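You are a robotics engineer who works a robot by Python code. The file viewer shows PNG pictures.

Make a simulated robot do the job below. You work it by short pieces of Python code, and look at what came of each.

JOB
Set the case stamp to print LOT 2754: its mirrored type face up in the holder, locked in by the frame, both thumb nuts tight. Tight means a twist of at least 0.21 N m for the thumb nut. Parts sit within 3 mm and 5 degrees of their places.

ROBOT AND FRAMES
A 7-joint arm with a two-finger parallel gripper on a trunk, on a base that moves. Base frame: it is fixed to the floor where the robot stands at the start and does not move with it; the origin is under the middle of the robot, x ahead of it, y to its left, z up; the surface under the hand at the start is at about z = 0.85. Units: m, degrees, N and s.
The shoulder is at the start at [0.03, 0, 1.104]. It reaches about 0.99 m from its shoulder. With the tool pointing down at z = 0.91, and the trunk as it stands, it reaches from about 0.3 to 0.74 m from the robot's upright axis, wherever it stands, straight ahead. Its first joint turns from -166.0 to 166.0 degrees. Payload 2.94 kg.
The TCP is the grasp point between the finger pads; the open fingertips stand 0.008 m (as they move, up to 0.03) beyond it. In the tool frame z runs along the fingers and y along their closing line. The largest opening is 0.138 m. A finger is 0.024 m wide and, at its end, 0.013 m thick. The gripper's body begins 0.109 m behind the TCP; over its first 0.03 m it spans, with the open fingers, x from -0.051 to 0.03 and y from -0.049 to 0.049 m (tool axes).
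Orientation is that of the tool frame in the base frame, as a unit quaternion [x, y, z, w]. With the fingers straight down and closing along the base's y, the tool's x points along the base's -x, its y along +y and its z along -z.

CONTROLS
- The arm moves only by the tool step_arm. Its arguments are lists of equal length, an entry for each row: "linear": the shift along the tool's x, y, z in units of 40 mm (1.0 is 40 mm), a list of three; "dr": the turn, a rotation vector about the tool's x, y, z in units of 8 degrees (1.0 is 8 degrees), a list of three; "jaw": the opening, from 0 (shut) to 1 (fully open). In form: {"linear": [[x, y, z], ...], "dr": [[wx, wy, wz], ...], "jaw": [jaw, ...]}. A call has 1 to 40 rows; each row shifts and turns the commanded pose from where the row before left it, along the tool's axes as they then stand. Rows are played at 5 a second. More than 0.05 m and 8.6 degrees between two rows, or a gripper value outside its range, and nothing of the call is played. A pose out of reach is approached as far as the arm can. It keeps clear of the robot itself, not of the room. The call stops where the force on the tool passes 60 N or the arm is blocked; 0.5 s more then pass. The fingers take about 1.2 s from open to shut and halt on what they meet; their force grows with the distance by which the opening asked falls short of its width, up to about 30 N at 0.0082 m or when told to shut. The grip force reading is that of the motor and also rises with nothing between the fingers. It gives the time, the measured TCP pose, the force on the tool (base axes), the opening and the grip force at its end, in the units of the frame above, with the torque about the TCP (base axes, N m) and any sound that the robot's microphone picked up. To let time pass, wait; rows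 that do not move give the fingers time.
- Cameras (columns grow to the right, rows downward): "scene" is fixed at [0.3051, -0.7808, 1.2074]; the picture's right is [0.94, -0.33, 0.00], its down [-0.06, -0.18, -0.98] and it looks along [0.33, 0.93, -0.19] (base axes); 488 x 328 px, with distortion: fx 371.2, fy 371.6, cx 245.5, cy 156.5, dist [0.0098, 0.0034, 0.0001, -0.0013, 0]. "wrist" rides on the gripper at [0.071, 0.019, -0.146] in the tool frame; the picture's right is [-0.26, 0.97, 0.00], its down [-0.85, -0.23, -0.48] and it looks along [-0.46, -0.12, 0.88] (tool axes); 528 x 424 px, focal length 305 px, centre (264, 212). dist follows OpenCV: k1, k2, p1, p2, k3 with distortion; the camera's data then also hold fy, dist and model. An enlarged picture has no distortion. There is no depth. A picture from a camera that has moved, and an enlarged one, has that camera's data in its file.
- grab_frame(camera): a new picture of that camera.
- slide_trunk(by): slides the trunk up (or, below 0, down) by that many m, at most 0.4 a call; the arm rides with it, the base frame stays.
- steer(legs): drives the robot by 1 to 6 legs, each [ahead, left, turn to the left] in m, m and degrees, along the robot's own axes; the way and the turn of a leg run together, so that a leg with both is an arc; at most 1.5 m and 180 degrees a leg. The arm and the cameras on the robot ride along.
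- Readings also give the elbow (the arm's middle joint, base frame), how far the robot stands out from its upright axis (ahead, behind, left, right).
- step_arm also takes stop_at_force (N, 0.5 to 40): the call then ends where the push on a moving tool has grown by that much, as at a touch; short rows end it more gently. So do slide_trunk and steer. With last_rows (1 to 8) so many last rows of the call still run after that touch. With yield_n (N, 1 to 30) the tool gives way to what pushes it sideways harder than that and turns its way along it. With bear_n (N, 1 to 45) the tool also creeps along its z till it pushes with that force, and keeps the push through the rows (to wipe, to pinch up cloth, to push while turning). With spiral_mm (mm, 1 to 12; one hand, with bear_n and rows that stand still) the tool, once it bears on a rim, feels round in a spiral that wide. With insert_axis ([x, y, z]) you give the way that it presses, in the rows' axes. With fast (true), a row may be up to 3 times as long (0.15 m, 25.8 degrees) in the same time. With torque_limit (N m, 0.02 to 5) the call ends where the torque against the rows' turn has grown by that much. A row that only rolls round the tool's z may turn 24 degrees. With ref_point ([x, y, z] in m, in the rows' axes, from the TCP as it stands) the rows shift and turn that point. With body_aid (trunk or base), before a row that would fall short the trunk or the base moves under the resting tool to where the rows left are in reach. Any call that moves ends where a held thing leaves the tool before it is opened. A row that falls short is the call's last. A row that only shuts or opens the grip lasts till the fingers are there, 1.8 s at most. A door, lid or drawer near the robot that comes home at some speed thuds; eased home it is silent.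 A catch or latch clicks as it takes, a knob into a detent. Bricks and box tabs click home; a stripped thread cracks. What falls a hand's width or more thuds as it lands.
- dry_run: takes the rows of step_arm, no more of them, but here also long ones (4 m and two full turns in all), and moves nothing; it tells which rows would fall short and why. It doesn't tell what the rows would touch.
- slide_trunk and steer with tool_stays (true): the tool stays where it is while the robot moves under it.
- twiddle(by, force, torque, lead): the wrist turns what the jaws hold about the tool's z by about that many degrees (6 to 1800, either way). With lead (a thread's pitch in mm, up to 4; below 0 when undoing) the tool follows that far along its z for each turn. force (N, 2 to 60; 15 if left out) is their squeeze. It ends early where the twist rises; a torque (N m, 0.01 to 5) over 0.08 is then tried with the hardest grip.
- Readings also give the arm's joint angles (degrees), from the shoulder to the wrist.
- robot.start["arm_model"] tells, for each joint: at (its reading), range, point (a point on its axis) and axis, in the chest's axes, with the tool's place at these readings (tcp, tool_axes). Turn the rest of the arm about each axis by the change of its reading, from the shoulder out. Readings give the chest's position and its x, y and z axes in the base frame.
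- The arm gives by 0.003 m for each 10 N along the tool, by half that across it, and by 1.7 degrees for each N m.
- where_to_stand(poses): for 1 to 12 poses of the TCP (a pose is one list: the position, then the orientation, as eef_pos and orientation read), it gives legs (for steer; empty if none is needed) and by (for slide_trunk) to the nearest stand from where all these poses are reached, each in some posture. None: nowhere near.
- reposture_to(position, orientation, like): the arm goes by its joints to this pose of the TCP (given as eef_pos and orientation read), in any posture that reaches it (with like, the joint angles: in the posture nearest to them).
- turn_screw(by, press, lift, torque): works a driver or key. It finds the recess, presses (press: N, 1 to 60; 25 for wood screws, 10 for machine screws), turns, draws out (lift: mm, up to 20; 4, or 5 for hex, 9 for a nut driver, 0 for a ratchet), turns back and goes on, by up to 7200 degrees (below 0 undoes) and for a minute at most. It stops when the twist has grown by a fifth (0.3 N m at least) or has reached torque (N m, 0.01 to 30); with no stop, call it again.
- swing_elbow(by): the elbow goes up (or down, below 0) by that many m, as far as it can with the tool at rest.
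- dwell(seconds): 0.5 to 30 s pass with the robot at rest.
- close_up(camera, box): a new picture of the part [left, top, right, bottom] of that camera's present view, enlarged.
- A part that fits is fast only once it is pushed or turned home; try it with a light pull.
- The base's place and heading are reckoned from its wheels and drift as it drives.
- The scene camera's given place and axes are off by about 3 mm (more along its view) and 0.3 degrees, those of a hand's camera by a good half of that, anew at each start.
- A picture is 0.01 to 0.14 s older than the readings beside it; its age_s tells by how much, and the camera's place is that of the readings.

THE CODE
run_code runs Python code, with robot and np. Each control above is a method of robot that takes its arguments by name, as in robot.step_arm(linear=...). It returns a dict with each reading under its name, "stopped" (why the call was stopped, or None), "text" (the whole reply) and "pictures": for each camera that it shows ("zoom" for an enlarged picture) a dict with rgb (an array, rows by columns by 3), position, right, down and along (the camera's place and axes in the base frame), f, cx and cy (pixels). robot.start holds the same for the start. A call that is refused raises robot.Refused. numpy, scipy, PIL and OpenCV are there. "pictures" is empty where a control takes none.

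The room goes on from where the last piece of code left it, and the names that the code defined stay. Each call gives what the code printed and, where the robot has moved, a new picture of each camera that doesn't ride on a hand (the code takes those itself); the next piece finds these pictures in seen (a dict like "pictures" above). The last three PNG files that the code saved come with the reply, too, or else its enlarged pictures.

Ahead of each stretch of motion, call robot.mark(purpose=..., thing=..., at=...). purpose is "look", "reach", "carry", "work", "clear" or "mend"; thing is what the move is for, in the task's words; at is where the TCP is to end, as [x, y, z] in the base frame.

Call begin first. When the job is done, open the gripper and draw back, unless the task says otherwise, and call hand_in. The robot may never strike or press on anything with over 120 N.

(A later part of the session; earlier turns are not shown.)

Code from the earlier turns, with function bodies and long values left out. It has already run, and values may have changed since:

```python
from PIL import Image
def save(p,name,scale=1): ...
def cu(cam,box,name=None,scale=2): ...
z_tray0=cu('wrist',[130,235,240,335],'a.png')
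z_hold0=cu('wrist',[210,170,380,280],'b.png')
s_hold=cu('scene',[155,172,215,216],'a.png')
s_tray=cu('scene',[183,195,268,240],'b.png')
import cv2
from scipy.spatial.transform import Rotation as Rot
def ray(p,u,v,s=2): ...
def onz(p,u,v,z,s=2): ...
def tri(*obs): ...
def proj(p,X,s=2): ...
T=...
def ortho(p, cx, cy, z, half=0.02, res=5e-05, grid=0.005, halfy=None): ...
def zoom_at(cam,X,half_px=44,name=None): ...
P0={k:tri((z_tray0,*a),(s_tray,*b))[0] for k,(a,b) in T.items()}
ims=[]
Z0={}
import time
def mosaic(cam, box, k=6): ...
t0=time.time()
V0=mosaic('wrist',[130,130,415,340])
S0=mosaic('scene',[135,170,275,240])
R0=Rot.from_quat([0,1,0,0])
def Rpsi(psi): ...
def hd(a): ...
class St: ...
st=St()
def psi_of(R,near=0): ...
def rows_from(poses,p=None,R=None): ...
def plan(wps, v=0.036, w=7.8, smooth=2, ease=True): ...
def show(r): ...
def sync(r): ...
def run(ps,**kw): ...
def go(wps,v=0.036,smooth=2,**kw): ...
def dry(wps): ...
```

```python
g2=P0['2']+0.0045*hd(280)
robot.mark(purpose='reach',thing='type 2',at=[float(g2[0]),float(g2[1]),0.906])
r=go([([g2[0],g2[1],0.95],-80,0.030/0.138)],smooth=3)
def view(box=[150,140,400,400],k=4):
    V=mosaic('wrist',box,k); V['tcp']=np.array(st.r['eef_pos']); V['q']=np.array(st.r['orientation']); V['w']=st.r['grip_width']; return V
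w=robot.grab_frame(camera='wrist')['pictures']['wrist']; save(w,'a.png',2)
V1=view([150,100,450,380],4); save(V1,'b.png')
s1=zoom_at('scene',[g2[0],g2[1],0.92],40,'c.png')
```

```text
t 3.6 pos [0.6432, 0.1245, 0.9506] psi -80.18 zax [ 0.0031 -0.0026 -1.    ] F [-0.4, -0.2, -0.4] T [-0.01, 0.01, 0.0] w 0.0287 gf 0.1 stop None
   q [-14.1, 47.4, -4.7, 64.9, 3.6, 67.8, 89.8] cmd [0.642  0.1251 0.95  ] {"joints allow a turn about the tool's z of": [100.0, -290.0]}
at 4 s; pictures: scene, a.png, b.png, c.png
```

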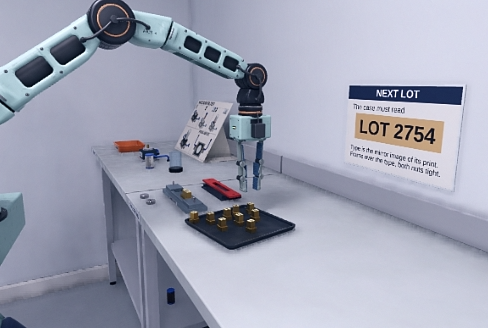

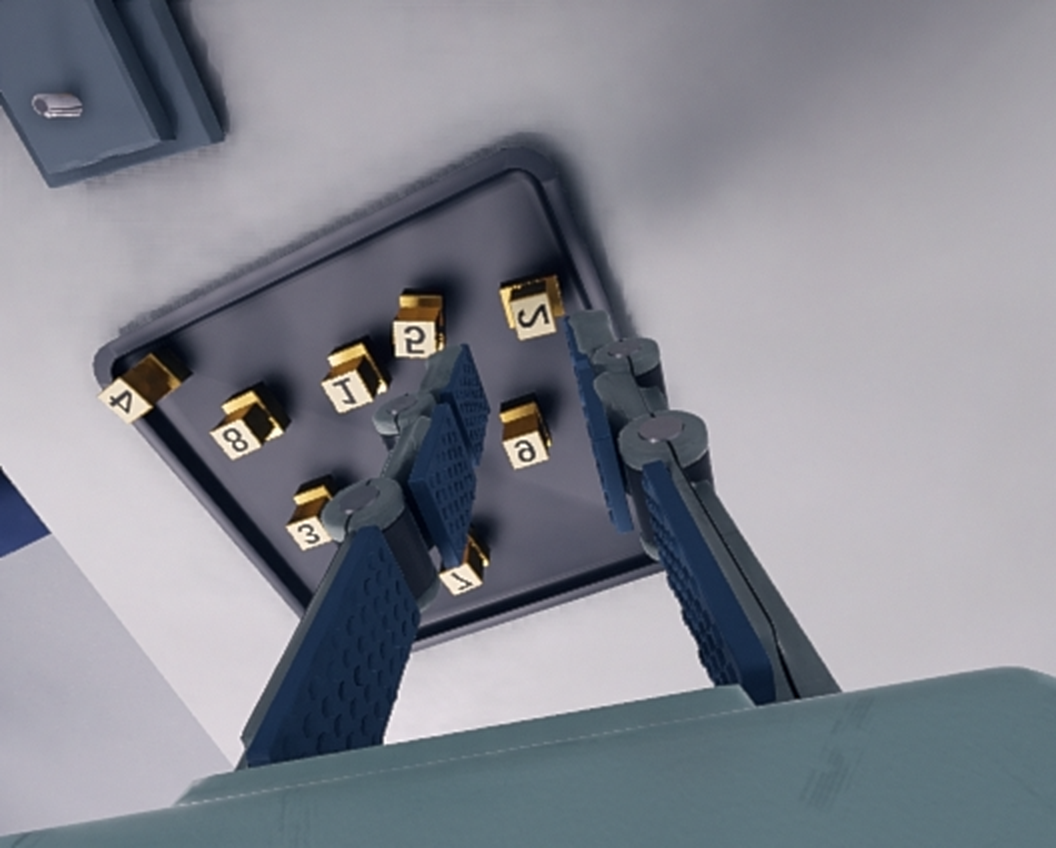

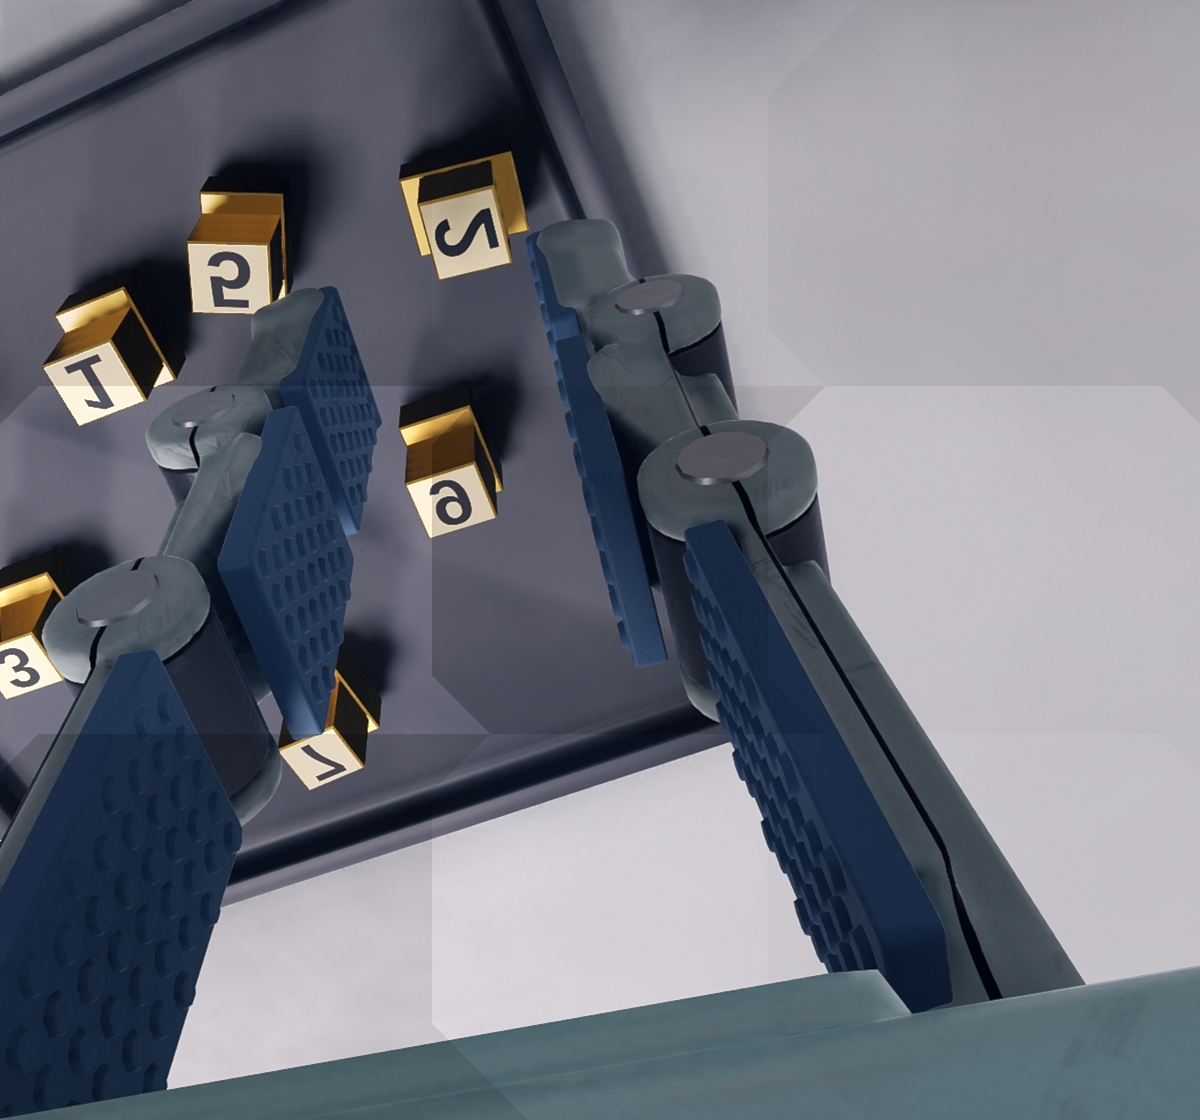

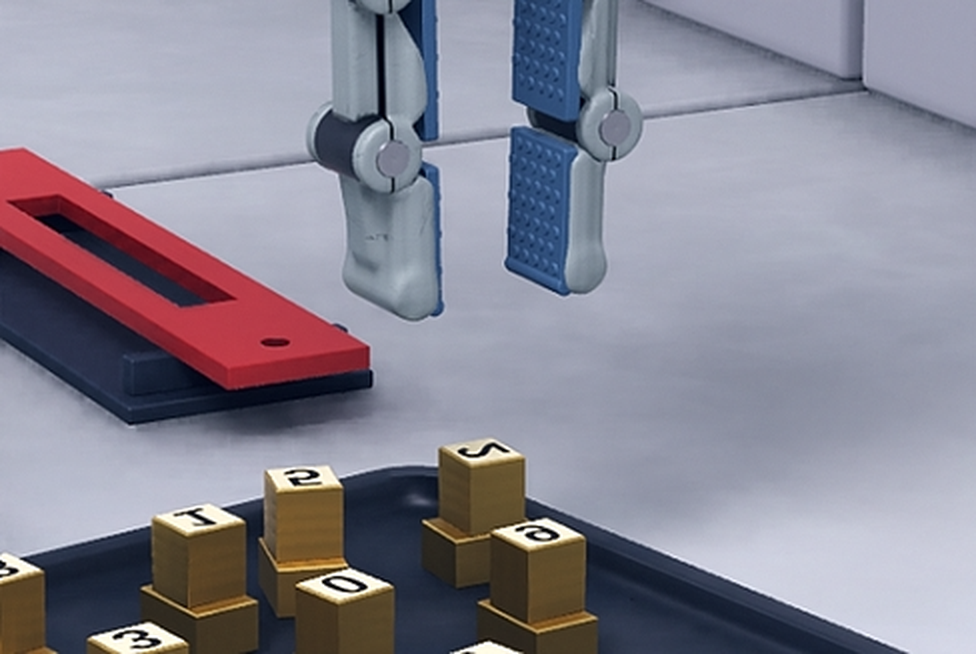

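```python
V1=view([10,30,345,305],6)
def quad(V,X,rad=0.013,dbg=None):
    # cream label near X -> 4 pixel corners (line fits)
    c=proj(V,X,1); d=np.linalg.norm(np.asarray(X)-V['position']); R_=int(rad/d*V['f']*1.5)
    x0=max(int(c[0])-R_,0);y0=max(int(c[1])-R_,0)
    im=V['rgb'][y0:int(c[1])+R_,x0:int(c[0])+R_].astype(float)
    r_,g_,b_=im[...,0],im[...,1],im[...,2]
    m=((b_>0.68*r_)&(r_>b_+12)&(g_>b_+6)&(b_>120)).astype(np.uint8)
    m=cv2.morphologyEx(m,cv2.MORPH_OPEN,np.ones((3,3),np.uint8))
    cs,_=cv2.findContours(m,cv2.RETR_EXTERNAL,cv2.CHAIN_APPROX_NONE)
    cs=[k for k in cs if cv2.contourArea(k)>150]
    k=min(cs,key=lambda k:np.linalg.norm(k[:,0].mean(0)+[x0,y0]-c)-0.3*np.sqrt(cv2.contourArea(k)))
    h=cv2.convexHull(k)
    for e in np.arange(1,30,.5):
        a=cv2.approxPolyDP(h,e,True)
        if len(a)<=4:break
    a=a[:,0].astype(float)
    from scipy.ndimage import map_coordinates,gaussian_filter
    B=gaussian_filter(b_,0.7)
    for it in range(3):
        Ls=[]
        for i in range(4):
            p,q=a[i],a[(i+1)%4]; t=(q-p)/np.linalg.norm(q-p); n=np.array([t[1],-t[0]])
            if n@(p-a.mean(0))<0:n=-n
            pts=[]
            ss=np.arange(-3,3.01,.25) if it==0 else np.arange(-2,2.01,.25)
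            for f in np.linspace(.1,.9,40):
                o=p+(q-p)*f; S=o+ss[:,None]*n
                v=map_coordinates(B,[S[:,1],S[:,0]],order=3,mode='nearest'); gr=np.clip(-np.gradient(v),0,None)**3
                if gr.sum()>0: pts.append(o+n*(gr@ss)/gr.sum())
            l=cv2.fitLine(np.array(pts,np.float32),cv2.DIST_HUBER,0.3,.01,.01).ravel(); nn=np.array([l[1],-l[0]]); Ls.append((nn,nn@l[2:]))
        a=np.array([np.linalg.solve([Ls[i-1][0],Ls[i][0]],[Ls[i-1][1],Ls[i][1]]) for i in range(4)])
    return a+[x0+.5,y0+.5]
def order(V,a,z,h):
    W=np.array([onz(V,*p,z,1) for p in a]); c=W.mean(0)
    ang=(np.degrees(np.arctan2(W[:,1]-c[1],W[:,0]-c[0]))-h)%360
    i=np.argsort(ang); return a[i],W[i]   # up-left, down-left, down-right, up-right
def pose4(W):
    up=(W[0]-W[1]+W[3]-W[2])/2; lf=(W[0]-W[3]+W[1]-W[2])/2
    a1=np.degrees(np.arctan2(up[1],up[0])); a2=np.degrees(np.arctan2(-lf[0],lf[1]))
    return W.mean(0),round(a1,2),round(a2,2),round(np.linalg.norm(up)*1000,2),round(np.linalg.norm(lf)*1000,2)
H0={'2':190,'7':-66,'5':-98,'4':28,'8':-70,'1':-72,'6':-75}
OBS=[]  # (viewname, pointname, u,v, sigma px)
VW={'V0':V0,'V1':V1}
for k,h in H0.items():
    Q={}
    for n in('V0','V1'):
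        a,W=order(VW[n],quad(VW[n],P0[k]),0.8895,h); Q[n]=a; print(k,n,pose4(W))
        for i in range(4): OBS.append((n,f't{k}_{i}',*a[i],1.0))
    t=[tri((V0,*Q['V0'][i],1),(V1,*Q['V1'][i],1)) for i in range(4)]
    print('  tri',pose4(np.array([x[0] for x in t])),[x[1] for x in t])
for V in (V0,V1):
    R=Rot.from_quat(V['q']); print(R.inv().apply(V['position']-V['tcp']),R.inv().apply([V['right'],V['down'],V['along']]))
```

```text
2 V0 (array([0.6395, 0.1295, 0.8895]), np.float64(-171.38), np.float64(-171.3), np.float64(14.07), np.float64(14.09))
2 V1 (array([0.6442, 0.1291, 0.8895]), np.float64(-171.17), np.float64(-171.09), np.float64(12.76), np.float64(13.68))
  tri (array([0.6441, 0.1274, 0.8851]), np.float64(-168.91), np.float64(-171.25), np.float64(13.23), np.float64(14.12)) [[0.3, 0.3], [0.2, 0.2], [0.0, 0.0], [0.2, 0.2]]
7 V0 (array([0.596 , 0.0096, 0.8895]), np.float64(-66.56), np.float64(-66.54), np.float64(13.17), np.float64(14.87))
7 V1 (array([0.6013, 0.0115, 0.8895]), np.float64(-66.7), np.float64(-66.89), np.float64(12.86), np.float64(13.82))
  tri (array([0.6001, 0.0063, 0.8846]), np.float64(-66.72), np.float64(-64.13), np.float64(13.22), np.float64(14.71)) [[0.5, 0.5], [0.5, 0.5], [0.6, 0.6], [0.6, 0.6]]
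5 V0 (array([0.5963, 0.1253, 0.8895]), np.float64(-97.3), np.float64(-96.8), np.float64(13.12), np.float64(15.06))
5 V1 (array([0.6018, 0.1254, 0.8895]), np.float64(-96.9), np.float64(-91.1), np.float64(11.91), np.float64(13.92))
  tri (array([0.6007, 0.1233, 0.8848]), np.float64(-97.21), np.float64(-92.78), np.float64(12.82), np.float64(14.33)) [[1.3, 1.3], [0.1, 0.1], [0.2, 0.2], [0.0, 0.0]]
4 V0 (array([0.4816, 0.111 , 0.8895]), np.float64(28.68), np.float64(28.37), np.float64(13.21), np.float64(14.08))
4 V1 (array([0.4888, 0.111 , 0.8895]), np.float64(28.59), np.float64(28.65), np.float64(12.78), np.float64(13.78))
  tri (array([0.4847, 0.1085, 0.8845]), np.float64(28.84), np.float64(28.42), np.float64(13.3), np.float64(14.17)) [[0.2, 0.2], [0.3, 0.3], [0.4, 0.4], [0.3, 0.3]]
8 V0 (array([0.5187, 0.0905, 0.8895]), np.float64(-71.84), np.float64(-70.37), np.float64(13.11), np.float64(14.5))
8 V1 (array([0.5252, 0.0909, 0.8895]), np.float64(-70.41), np.float64(-70.47), np.float64(12.87), np.float64(13.85))
  tri (array([0.5221, 0.0879, 0.8846]), np.float64(-71.41), np.float64(-69.72), np.float64(13.34), np.float64(14.51)) [[0.3, 0.3], [0.3, 0.3], [0.3, 0.3], [0.5, 0.5]]
1 V0 (array([0.567 , 0.1068, 0.8895]), np.float64(-73.45), np.float64(-73.25), np.float64(13.13), np.float64(14.91))
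1 V1 (array([0.5729, 0.1069, 0.8895]), np.float64(-73.48), np.float64(-73.46), np.float64(12.89), np.float64(13.86))
  tri (array([0.571 , 0.1044, 0.8847]), np.float64(-73.53), np.float64(-71.92), np.float64(13.24), np.float64(14.65)) [[0.3, 0.3], [0.2, 0.2], [0.4, 0.4], [0.4, 0.4]]
6 V0 (array([0.6318, 0.0746, 0.8895]), np.float64(-75.48), np.float64(-75.31), np.float64(13.14), np.float64(15.04))
6 V1 (array([0.6366, 0.0752, 0.8895]), np.float64(-75.46), np.float64(-75.5), np.float64(12.81), np.float64(13.76))
  tri (array([0.6363, 0.0721, 0.8849]), np.float64(-75.56), np.float64(-72.36), np.float64(13.2), np.float64(14.42)) [[0.3, 0.3], [0.2, 0.2], [0.4, 0.4], [0.5, 0.5]]
[ 0.0694  0.0193 -0.1446] [[-0.2628  0.9649  0.0016]
 [-0.8491 -0.2304 -0.4753]
 [-0.4583 -0.1263  0.8797]]
[ 0.071   0.0184 -0.1442] [[-0.2629  0.9648  0.0018]
 [-0.8491 -0.2306 -0.4752]
 [-0.4581 -0.1263  0.8799]]
at 4 s; pictures: 073_zoom.png, 074_zoom.png, 075_zoom.png
```

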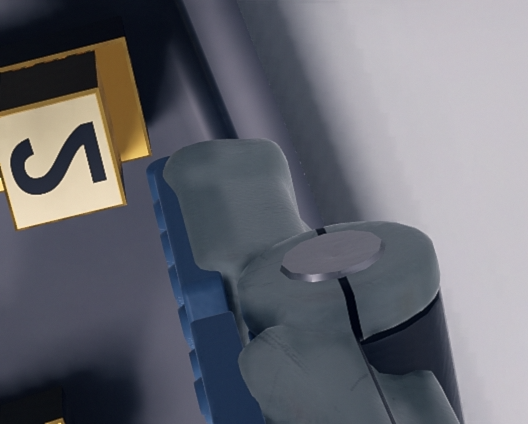

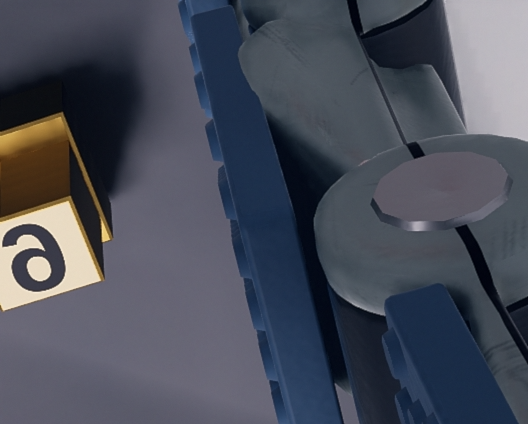

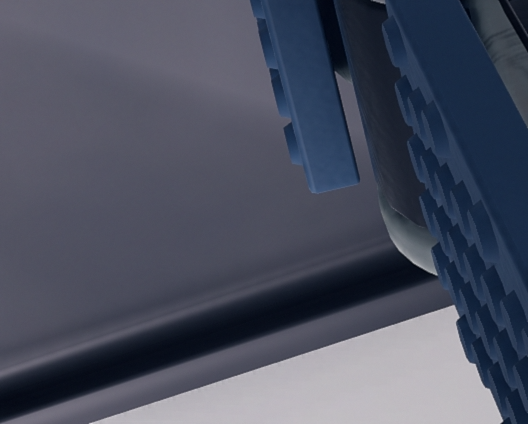

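```python
r=robot.grab_frame(camera='wrist'); print(r['text'], r['pictures']['wrist']['position'], V1['position'], w['position'])
print(st.r['text']); print({k:{a:b for a,b in v.items() if a!='rgb'} for k,v in st.r['pictures'].items()})
save(V1,'a.png',0.7)
z=cu('wrist',[215,140,303,211],'b.png')
```

```text
taken [0.6488 0.198  1.0946] [0.6488 0.198  1.0946] [0.6488 0.198  1.0946]
t: 3.6
eef_pos: [0.6432, 0.1245, 0.9506]
orientation: [0.644, 0.765, 0.0, 0.002]
ft_force: [-0.4, -0.2, -0.4]
ft_torque: [-0.01, 0.01, 0.0]
grip_width: 0.0287
gripper_force: 0.1
joint angles: [-14.1, 47.4, -4.7, 64.9, 3.6, 67.8, 89.8]
elbow: [0.3045, 0.0665, 1.3258]
joints allow a turn about the tool's z of: [100.0, -290.0]
trunk travel left (down, up): [-0.324, 0.129]
robot x, y, heading: [0.0003, 0.0039, -0.1]
stands out: [0.694, 0.283, 0.283, 0.283]
chest position: [0.0005, -0.0004, 1.1043]
chest axes: [[1.0, 0.0, 0.0], [0.0, 1.0, 0.0], [0.0, 0.0, 1.0]]
{}
at 4 s; pictures: a.png, b.png
```

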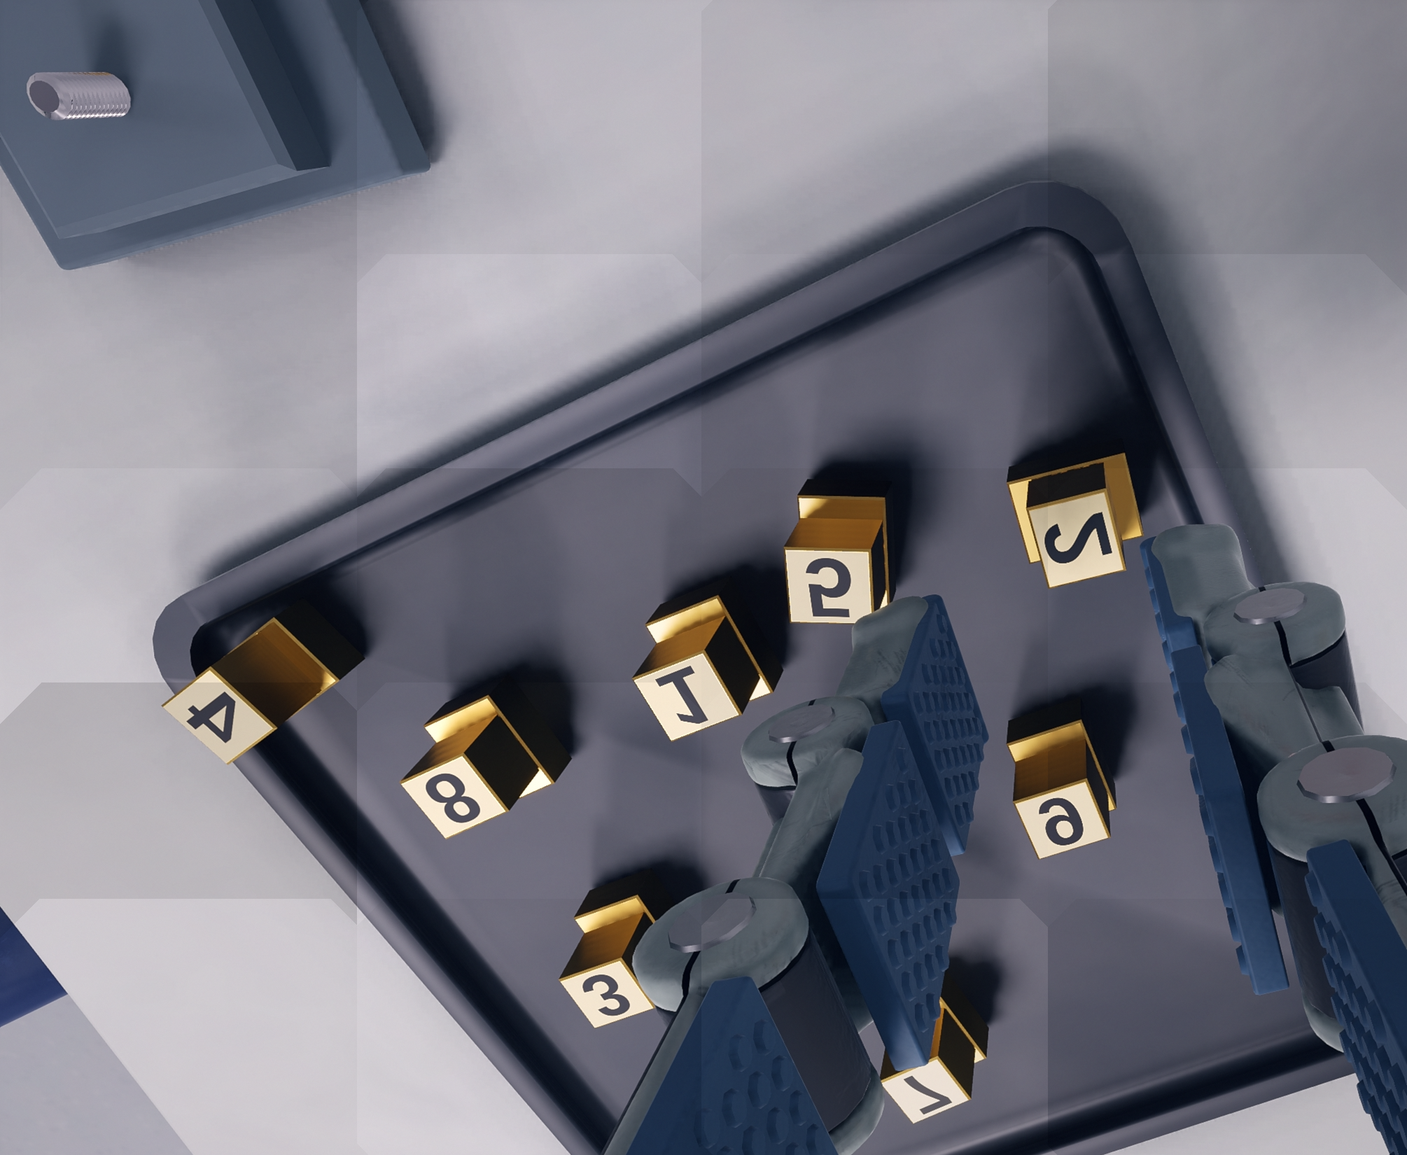

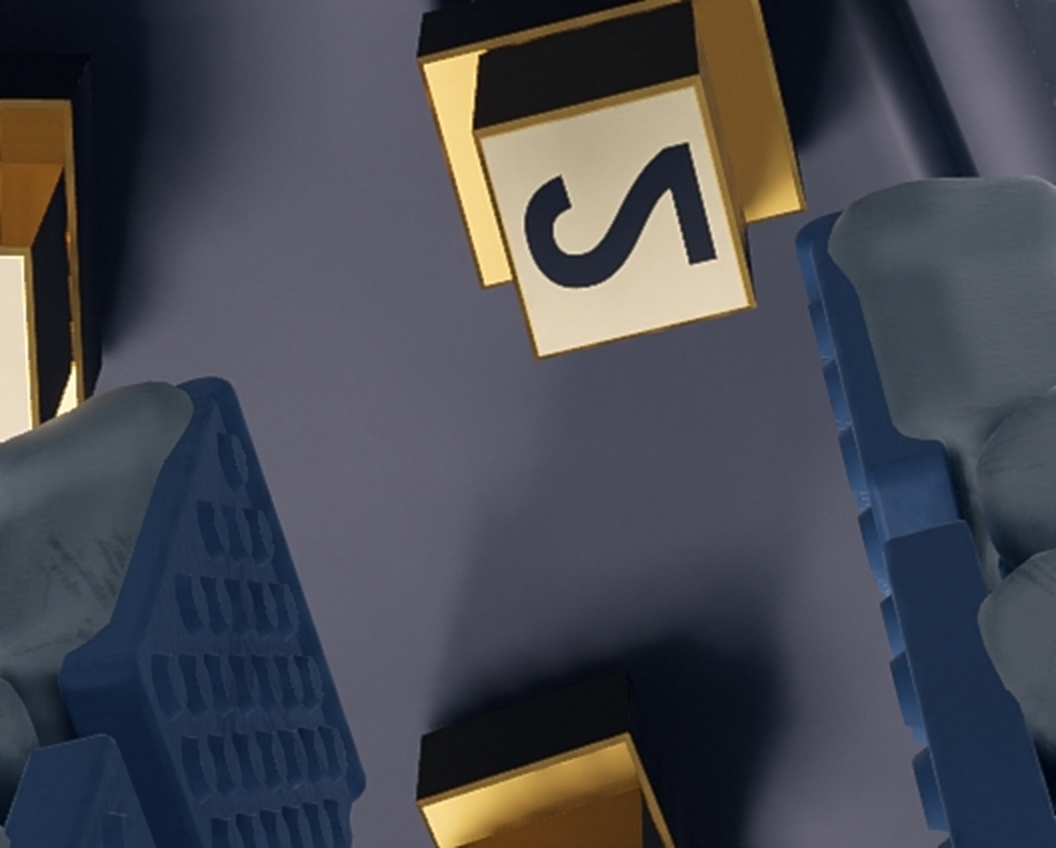

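```python
MC=np.array([[-0.26285,0.96485,0.0017],[-0.8491,-0.2305,-0.47525],[-0.4582,-0.1263,0.8798]])
u_,_,vt=np.linalg.svd(MC); MC=u_@vt
CP=np.array([0.0705,0.019,-0.145])
def toolcam(V):
    T_=dict(V); T_.update(position=CP.copy(),right=MC[0],down=MC[1],along=MC[2]); return T_
zt=toolcam(z)
for zz in (0.01,0.015,0.02,0.025,0.03):
    print(zz,[onz(zt,*p,zz)[:2]*1000 for p in[(228,385),(364,780),(797,238)]])
# scene: far finger (+y tool) pad tip corners, near finger
print(tri((z,797,238),(s1,505,268)), tri((z,364,785),(s1,443,314)))
for V in (V0,V1): print(V['position'])
print('stud',tri((V0,638,772,1),(V1,45,97,0.7)))
ims=[]
for k in '2754': ims.append(ortho(S0,*P0[k],half=0.015,res=0.00006))
Image.fromarray(np.vstack([np.hstack(ims[:2]),np.hstack(ims[2:])])).resize((400,400)).save('c.png')
```

```text
0.01 [array([ 17.5771, -12.534 ]), array([ -3.2225, -12.4372]), array([17.5524, 13.9079])]
0.015 [array([ 15.8699, -13.5513]), array([ -5.6007, -13.4513]), array([15.8444, 13.7436])]
0.02 [array([ 14.1627, -14.5685]), array([ -7.9788, -14.4654]), array([14.1364, 13.5794])]
0.025 [array([ 12.4555, -15.5857]), array([-10.357 , -15.4795]), array([12.4284, 13.4151])]
0.03 [array([ 10.7483, -16.6029]), array([-12.7351, -16.4936]), array([10.7204, 13.2509])]
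(array([0.6529, 0.141 , 0.9287]), [0.8, 0.8]) (array([0.6284, 0.1137, 0.9279]), [1.1, 1.1])
[0.2319 0.329  1.282 ]
[0.6488 0.198  1.0946]
stud (array([0.5061, 0.2082, 0.8917]), [0.1, 0.1])
at 4 s; pictures: c.png
```

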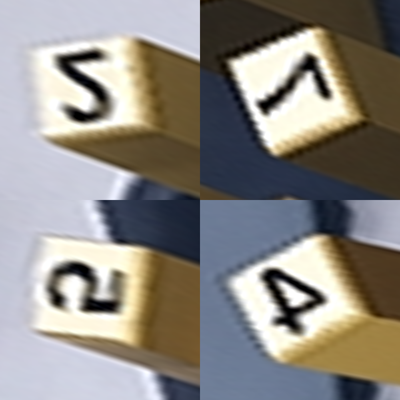

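```python
from scipy.optimize import least_squares
VW.update(S0=S0,s1=s1,z1=z,s_tray=s_tray,s_hold=s_hold)
GRP={'V0':'V0','V1':'V1','z1':'V1','S0':'S','s1':'S','s_tray':'S','s_hold':'S'}
OBS=[]
# glyph centroids are unbiased by the bright edges
def glyph(V,X,z,h):
    im=ortho(V,X[0],X[1],z,half=0.01,res=0.00005).astype(float)[...,0]
    n=im.shape[0]; xs=0.01-(np.arange(n)+.5)*0.00005
    A,B=np.meshgrid(xs,xs,indexing='ij'); u=hd(h);l=hd(h+90)
    m=(abs(A*u[0]+B*u[1])<0.0059)&(abs(A*l[0]+B*l[1])<0.0055)
    hi=np.percentile(im[m],70);lo=np.percentile(im[m],3)
    wv=np.clip((hi-im)/(hi-lo)-0.2,0,0.6)*m
    c=np.array([X[0]+(wv*A).sum()/wv.sum(),X[1]+(wv*B).sum()/wv.sum(),z])
    return proj(V,c,1)
for k,h in H0.items():
    for n in('V0','V1'):
        a,W=order(VW[n],quad(VW[n],P0[k]),0.886,h)
        OBS.append((n,'g'+k,*glyph(VW[n],W.mean(0),0.886,h),0.7))
        if n=='V1' and k!='5': OBS.append((n,'c'+k,*proj(V1,W.mean(0),1),0.7))
    if k!='5': OBS.append(('s_tray','c'+k,T[k][1][0]/2,T[k][1][1]/2,1.0))
OBS+= [('V0','studR',638,772,1.5),('V1','studR',45/.7,97/.7,1.5),('s_hold','studR',312,188.5,1.5),
 ('V0','studL',1355,516,1.5),('s_hold','studL',157,67,1.5),('V0','nutA',936,254,1),('S0','nutA',142/1.5,270/1.5,1),('V0','nutB',1189,136,1),('S0','nutB',85/1.5,219/1.5,1),
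 ('V0','holeR',935.5,1037,1),('s_tray','holeR',289,30.5,1),('V0','holeL',1577,835,1),('s_hold','holeL',423,57.5,1)]
# pad tip corners: (view, pose view, sx, sy, u, v)
FOBS=[('z1','V1',1,-1,228/2,381/2,3),('z1','V1',-1,-1,366/2,783/2,3),('z1','V1',1,1,795/2,228/2,3),('s1','V1',1,1,504/2,269/2,1.5),('s1','V1',-1,1,562/2,296/2,1.5),('s1','V1',-1,-1,444/2,315/2,1.5)]
SAMEZ=[['g'+k for k in H0]+['c'+k for k in H0 if k!='5']]
def toolpose(V):
    Rm=np.array([V['right'],V['down'],V['along']]).T@MC; u_,_,vt=np.linalg.svd(Rm); Rm=u_@vt
    return np.array(V['position'])-Rm@CP,Rm
def corr(V,C,g=None):
    V=dict(V); A=np.array([V['right'],V['down'],V['along']])
    if g=='S':
        V['position']=np.array(V['position'])+C['S'][:3]*1e-3; A=Rot.from_rotvec(np.radians(C['S'][3:])).apply(A)
    else:
        p,Rm=toolpose(V); e=C.get(g,np.zeros(6))
        p=p+e[:3]*1e-3; Rm=Rot.from_rotvec(np.radians(e[3:])).as_matrix()@Rm
        V['position']=p+Rm@(CP+C['W'][:3]*1e-3); A=(Rm@Rot.from_rotvec(np.radians(C['W'][3:])).apply(MC).T).T
        V['tp']=p;V['tR']=Rm
    V['right'],V['down'],V['along']=A
    return V
def BA(verbose=True,sp=0.3,sr=0.03):
    global CAL,PT,FT
    gs=['W','S']+sorted(set(GRP.values())-{'S'})
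    names=[n for n in sorted({o[1] for o in OBS}) if len({GRP[o[0]] for o in OBS if o[1]==n})>1]
    X0=[tri(*[(VW[o[0]],o[2],o[3],1) for o in OBS if o[1]==n])[0]*1000 for n in names]
    ob=[o for o in OBS if o[1] in names]
    def unpack(x):
        C={g:x[6*i:6*i+6] for i,g in enumerate(gs)}; k=6*len(gs)
        return C,x[k:k+3],{n:x[k+3+3*i:k+6+3*i]*1e-3 for i,n in enumerate(names)}
    def res(x):
        C,ft,P=unpack(x); VV={n:corr(VW[n],C,GRP[n]) for n in GRP}; out=[]
        for o in ob: out+=list((proj(VV[o[0]],P[o[1]],1)-o[2:4])/o[4])
        for o in FOBS:
            X=VV[o[1]]['tp']+VV[o[1]]['tR']@(np.array([o[2]*ft[0],o[3]*ft[1],ft[2]])*1e-3); out+=list((proj(VV[o[0]],X,1)-o[4:6])/o[6])
        for g in gs: out+=list(C[g]/({'W':[1.8]*3+[.18]*3,'S':[3,5,3]+[.3]*3}.get(g,[sp]*3+[sr]*3)))
        for s in SAMEZ:
            zz=np.array([P[n][2] for n in s if n in P]); out+=list((zz-zz.mean())/0.0001)
        return np.array(out)
    s=least_squares(res,np.r_[np.zeros(6*len(gs)),12,14.4,24,np.ravel(X0)],loss='soft_l1',f_scale=2)
    CAL,FT,PT=unpack(s.x); sd=np.sqrt(np.diag(np.linalg.inv(s.jac.T@s.jac)))
    if verbose:
        for i,g in enumerate(gs): print(g,CAL[g].round(2),'+-',sd[6*i:6*i+6].round(2))
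        print('tip',FT,'cost',s.cost,len(s.fun))
        for n in names: print(n,PT[n])
        rr=s.fun[:2*len(ob)+2*len(FOBS)].reshape(-1,2)
        print('big',[(o[0],o[1],q.round(1)) for o,q in zip(ob+FOBS,rr) if np.linalg.norm(q)>2])
BA()
Vc=corr(V1,CAL,'V1'); print(Vc['tp'],st.r['eef_pos'],st.p)
```

```text
W [ 0.27  1.41 -0.51 -0.03  0.06  0.06] +- [0.38 0.3  1.68 0.08 0.07 0.08]
S [ 0.33 -5.06 -1.44 -0.25 -0.03 -0.06] +- [2.05 2.08 2.3  0.12 0.14 0.11]
V0 [-0.02  0.01 -0.12  0.    0.01 -0.  ] +- [0.29 0.29 0.29 0.03 0.03 0.03]
V1 [ 0.02  0.01  0.13 -0.    0.    0.  ] +- [0.29 0.29 0.29 0.03 0.03 0.03]
tip [11.9922 14.8268 28.3983] cost 3.728834460219616 127
c1 [0.5717 0.1047 0.8832]
c2 [0.6454 0.1276 0.8832]
c4 [0.4848 0.109  0.8832]
c6 [0.6375 0.0719 0.8832]
c7 [0.601  0.0062 0.8832]
c8 [0.5225 0.0882 0.8832]
g1 [0.5715 0.1052 0.8832]
g2 [0.6457 0.1276 0.8832]
g4 [0.4843 0.1093 0.8832]
g5 [0.6015 0.1232 0.8832]
g6 [0.6375 0.0717 0.8832]
g7 [0.6015 0.0049 0.8832]
g8 [0.5223 0.0881 0.8832]
holeL [0.6105 0.4539 0.8716]
holeR [0.6387 0.2602 0.8712]
nutA [0.3963 0.3185 0.8606]
nutB [0.383  0.3831 0.861 ]
studL [0.4777 0.4025 0.8913]
studR [0.5061 0.2091 0.8904]
big []
[0.6425 0.1249 0.9499] [0.6432, 0.1245, 0.9506] [0.642  0.1251 0.95  ]
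at 4 s; pictures: none, as the robot has not moved
```

```python
def C(n): return corr(VW[n],CAL,GRP[n])
def zdrop(V,top,uv,s):
    o,d=ray(V,*uv,s); t=((top-o)[:2]@d[:2])/(d[:2]@d[:2]); return (o+t*d)
zc=C('z1')
W=np.array([onz(zc,*p,0.8832) for p in[(536,359),(757,307),(699,76),(473,130)]]); print(pose4(W))
print('neck base',zdrop(zc,W[3],(486,51),2))
Wf=np.array([onz(zc,*p,0.8652) for p in[(482,289),(806,209),(418,60)]]); print(np.linalg.norm(Wf[0]-Wf[1]),np.linalg.norm(Wf[0]-Wf[2]))
sc=C('s_tray'); t=onz(sc,776,378,0.8832); print(t,zdrop(sc,t,(776,453),2)); t=onz(sc,786,462,0.8652); print(zdrop(sc,t,(786,511),2))
v0=C('V0')
ax=PT['studL']-PT['studR']; print(np.linalg.norm(ax),np.degrees(np.arctan2(ax[1],ax[0]))); ax=PT['holeL']-PT['holeR']; print(np.linalg.norm(ax),np.degrees(np.arctan2(ax[1],ax[0])))
Image.fromarray(V0['rgb'][430:780,720:1260]).resize((1620,1050),Image.LANCZOS).save('a.png')
cu('scene',[165,180,205,207],'b.png')
```

```text
(array([0.6455, 0.1278, 0.8832]), np.float64(-171.67), np.float64(-171.07), np.float64(13.9), np.float64(14.9))
neck base [0.6378 0.1341 0.8663]
0.021985016726151697 0.015892101685919882
[ 0.5971 -0.0038  0.8832] [ 0.5972 -0.0039  0.8668]
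[ 0.5988 -0.0055  0.8544]
0.19552476906280902 98.34018417746849
0.19575685059785264 98.28085198100194
at 4 s; pictures: a.png, b.png
```

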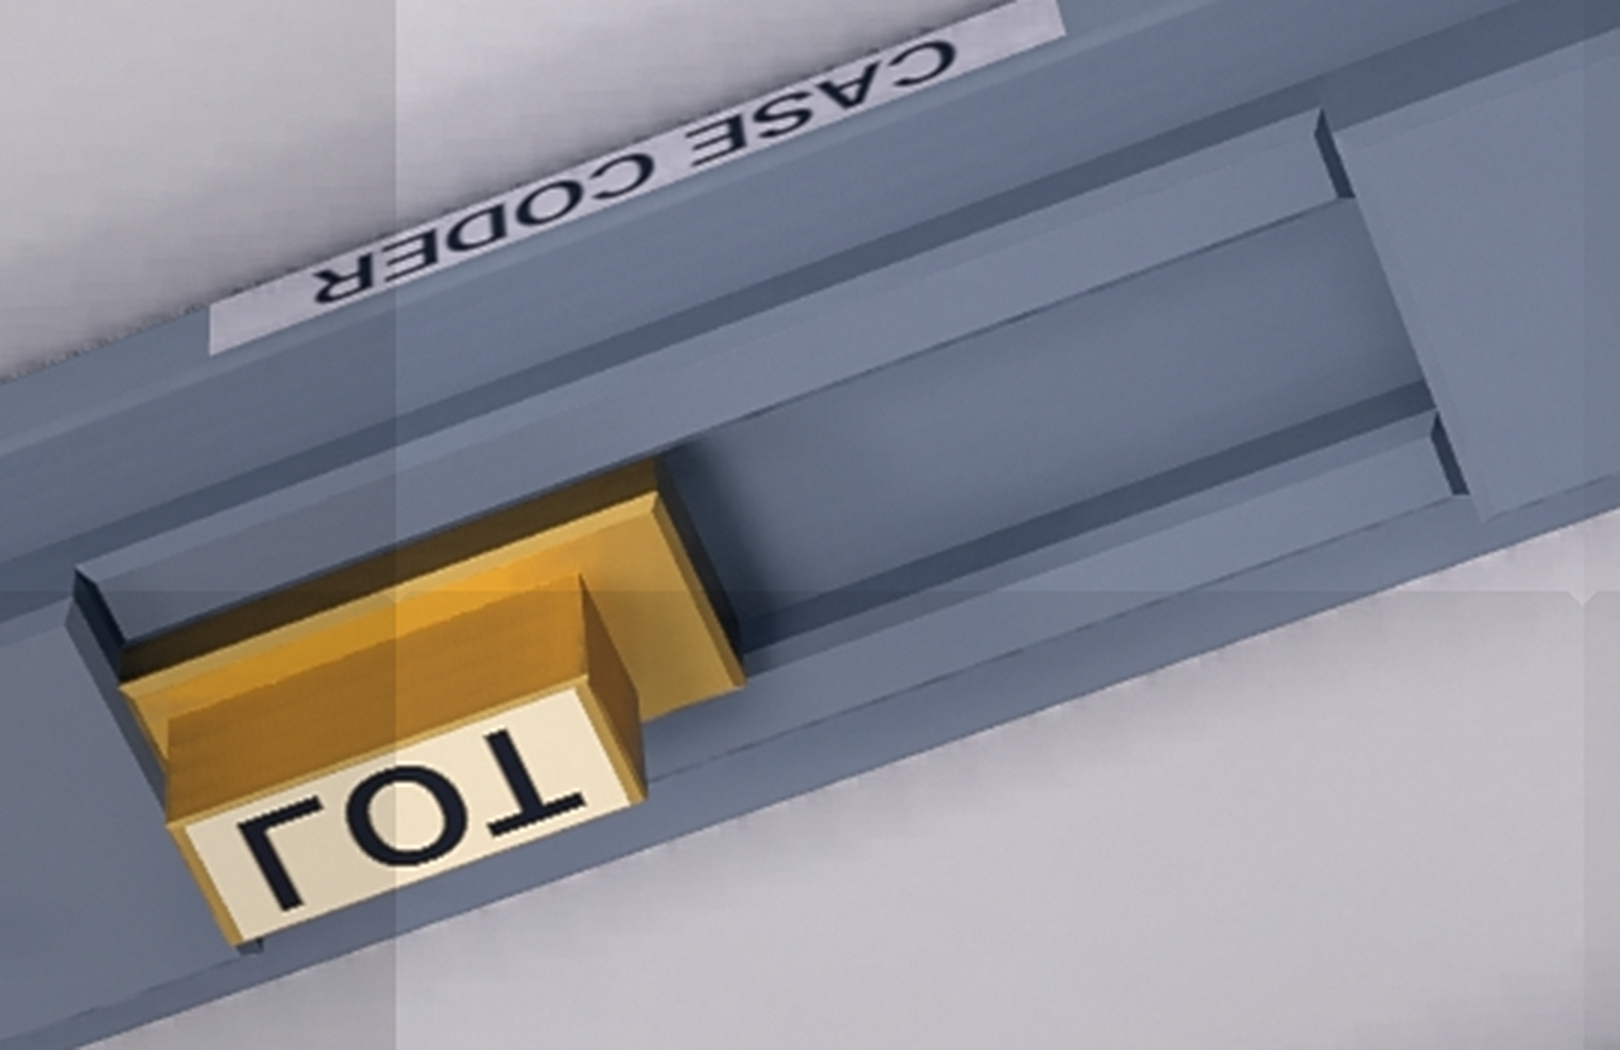

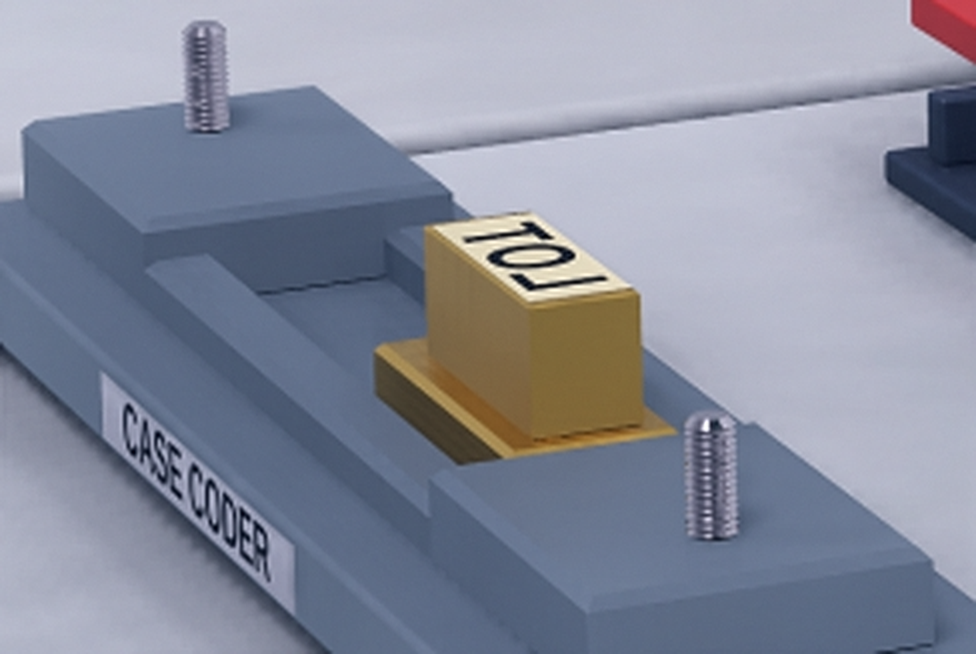

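```python
OFF=0.0055
g2=np.array([0.6455,0.1277,0])+OFF*hd(278.7)-np.array([0.0004,-0.0002,0])
robot.mark(purpose='reach',thing='type 2',at=[float(g2[0]),float(g2[1]),0.898])
J=0.030/0.138
r=go([([g2[0],g2[1],0.925],-81.3,J,0.02),([g2[0],g2[1],0.898],-81.3,J,0.012)],smooth=1.5)
def grip(j,n=1): return run([(st.p,st.R,j,st.psi)]*n)
def snap(name,box,k=6):
    V=view(box,k); VW[name]=V; GRP[name]=name; c=corr(V,CAL,name); print(name,'tool',c['tp'],'psi %.2f'%psi_of(Rot.from_matrix(c['tR']),st.psi),'z',c['tR'][:,2]); return V
V2=snap('V2',[205,130,330,230])
c=C('V2'); a,W=order(c,quad(c,PT['c2']),0.8832,190); print(pose4(W), 'in tool',c['tR'].T@(W.mean(0)-c['tp']))
save(V2,'a.png')
```

```text
t 5.1 pos [0.6462, 0.1219, 0.8955] psi -81.08 zax [ 0.0015 -0.0013 -1.    ] F [0.3, -0.3, -0.1] T [0.01, 0.01, 0.01] w 0.0287 gf 0.0 stop None
   q [-13.9, 51.4, -4.9, 66.6, 4.2, 62.1, 90.1] cmd [0.6459 0.1225 0.898 ] {"joints allow a turn about the tool's z of": [100.0, -290.0]}
V2 tool [0.6469 0.122  0.8977] psi -81.16 z [ 0.0022 -0.0017 -1.    ]
(array([0.6464, 0.1269, 0.8832]), np.float64(-171.06), np.float64(-171.35), np.float64(13.4), np.float64(14.29)) in tool [0.005  0.0003 0.0145]
at 5 s; pictures: scene, a.png
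```

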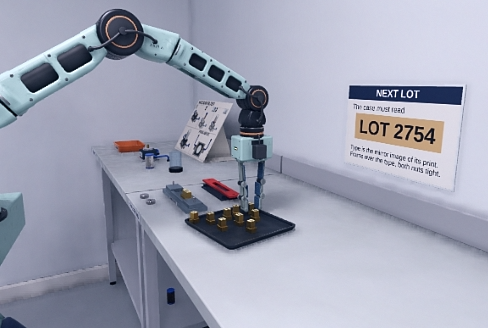

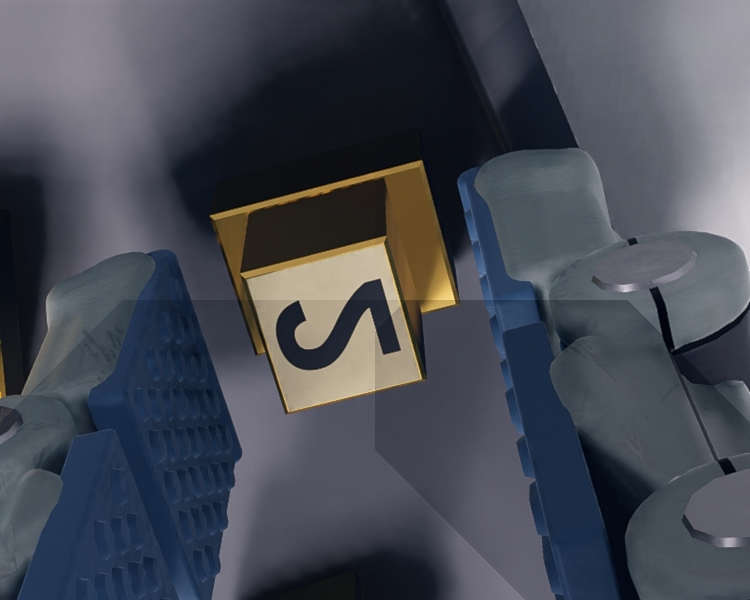

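```python
r=grip(0.0)
V3=snap('V3',[205,130,330,230]); save(V3,'a.png')
c=C('V3'); a,W=order(c,quad(c,PT['c2']),0.8832,190); print(pose4(W), 'in tool',c['tR'].T@(W.mean(0)-c['tp']))
s3=zoom_at('scene',[g2[0],g2[1],0.88],30,'b.png')
```

```text
t 5.9 pos [0.6463, 0.1222, 0.8957] psi -81.08 zax [ 0.0015 -0.0013 -1.    ] F [0.0, 1.4, -0.1] T [0.02, 0.03, -0.01] w 0.0138 gf 30.4 stop None
   q [-13.9, 51.4, -4.9, 66.6, 4.2, 62.1, 90.1] cmd [0.6459 0.1225 0.898 ] {'mean force': [0.01, 0.2, -0.1], "joints allow a turn about the tool's z of": [100.0, -290.0]}
V3 tool [0.6469 0.1222 0.898 ] psi -81.16 z [ 0.0026 -0.0015 -1.    ]
Traceback (most recent call last):
  File "code15", line 4, in <module>
    c=C('V3'); a,W=order(c,quad(c,PT['c2']),0.8832,190); print(pose4(W), 'in tool',c['tR'].T@(W.mean(0)-c['tp']))
                           ~~~~^^^^^^^^^^^^
  File "code9", line 13, in quad
    k=min(cs,key=lambda k:np.linalg.norm(k[:,0].mean(0)+[x0,y0]-c)-0.3*np.sqrt(cv2.contourArea(k)))
ValueError: min() iterable argument is empty
at 6 s; pictures: scene, a.png
```

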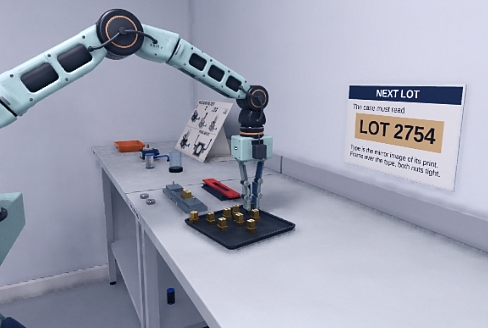

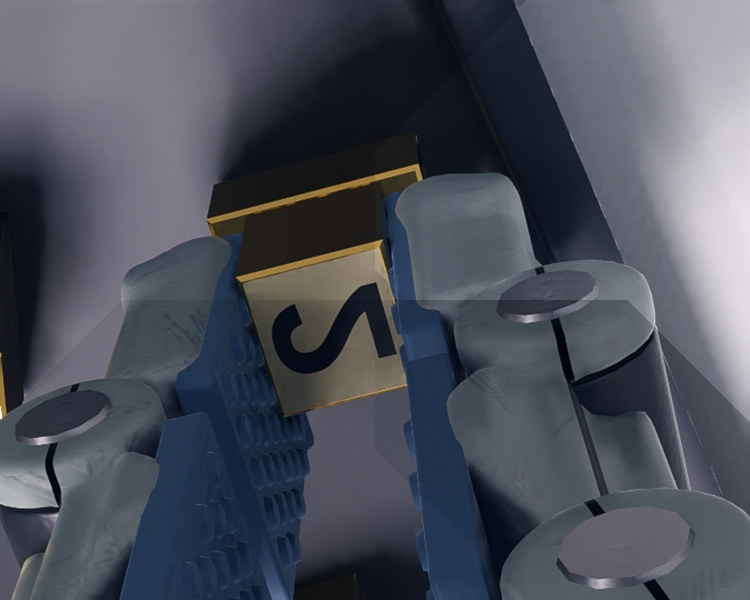

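```python
HC=(PT['studL']+PT['studR'])/2; HC[2]=0; HA=98.34
E=hd(HA); N=hd(HA-90)
def hc(X): X=np.asarray(X); return np.array([(X-HC)@E*1000,(X-HC)@N*1000,X[2]*1000]).round(2)
def hp(e,n,z): return HC+E*e/1000+N*n/1000+np.array([0,0,z])
v0=C('V0')
for nm,(u,v),zz in [('LOT foot end',(655,491),0.876),('LOT foot end2',(746,686),0.876),('LOT foot start',(120,686),0.876),('slot end',(1335,135),0.876),('slot end2',(1480,522),0.876),('slot start',(66,620),0.876),('LOT top',(588,678),0.894),('LOT top',(648,799),0.894),('LOT top',(234,946),0.894)]:
    print(nm,hc(onz(v0,720+u/3,430+v/3,zz,1)))
tgt=hp(0.5+5.5,0,0.942)
robot.mark(purpose='carry',thing='type 2',at=[float(tgt[0]),float(tgt[1]),0.908])
up=st.p.copy(); up[2]=0.95
r=go([(up,st.psi,0,0.022),(hp(6,0,0.965),HA-15,0),(tgt,HA,0,0.012)],smooth=2)
V4=snap('V4',[130,0,400,345],4); save(V4,'a.png')
s4=zoom_at('scene',hp(0,0,0.89),35,'b.png')
```

```text
LOT foot end [ -6.44 -11.05 876.  ]
LOT foot end2 [ -6.53  11.   876.  ]
LOT foot start [-57.31 -11.19 876.  ]
slot end [ 58.62 -20.76 876.  ]
slot end2 [ 58.18  20.64 876.  ]
slot start [-58.81 -19.42 876.  ]
LOT top [-15.43  -6.84 894.  ]
LOT top [-15.36   6.7  894.  ]
LOT top [-54.06   6.67 894.  ]
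t 11.9 pos [0.4929, 0.3117, 0.9411] psi 98.35 zax [-0.0043  0.0011 -1.    ] F [0.1, -0.4, 0.0] T [0.01, 0.04, -0.02] w 0.0138 gf 29.7 stop None
   q [-10.9, 41.6, 35.0, 85.2, -25.5, 61.4, -46.9] cmd [0.491  0.3117 0.942 ] {"joints allow a turn about the tool's z of": [270.0, -140.0]}
V4 tool [0.4911 0.311  0.9409] psi 98.38 z [-0.0064  0.0014 -1.    ]
at 12 s; pictures: scene, a.png, b.png
```

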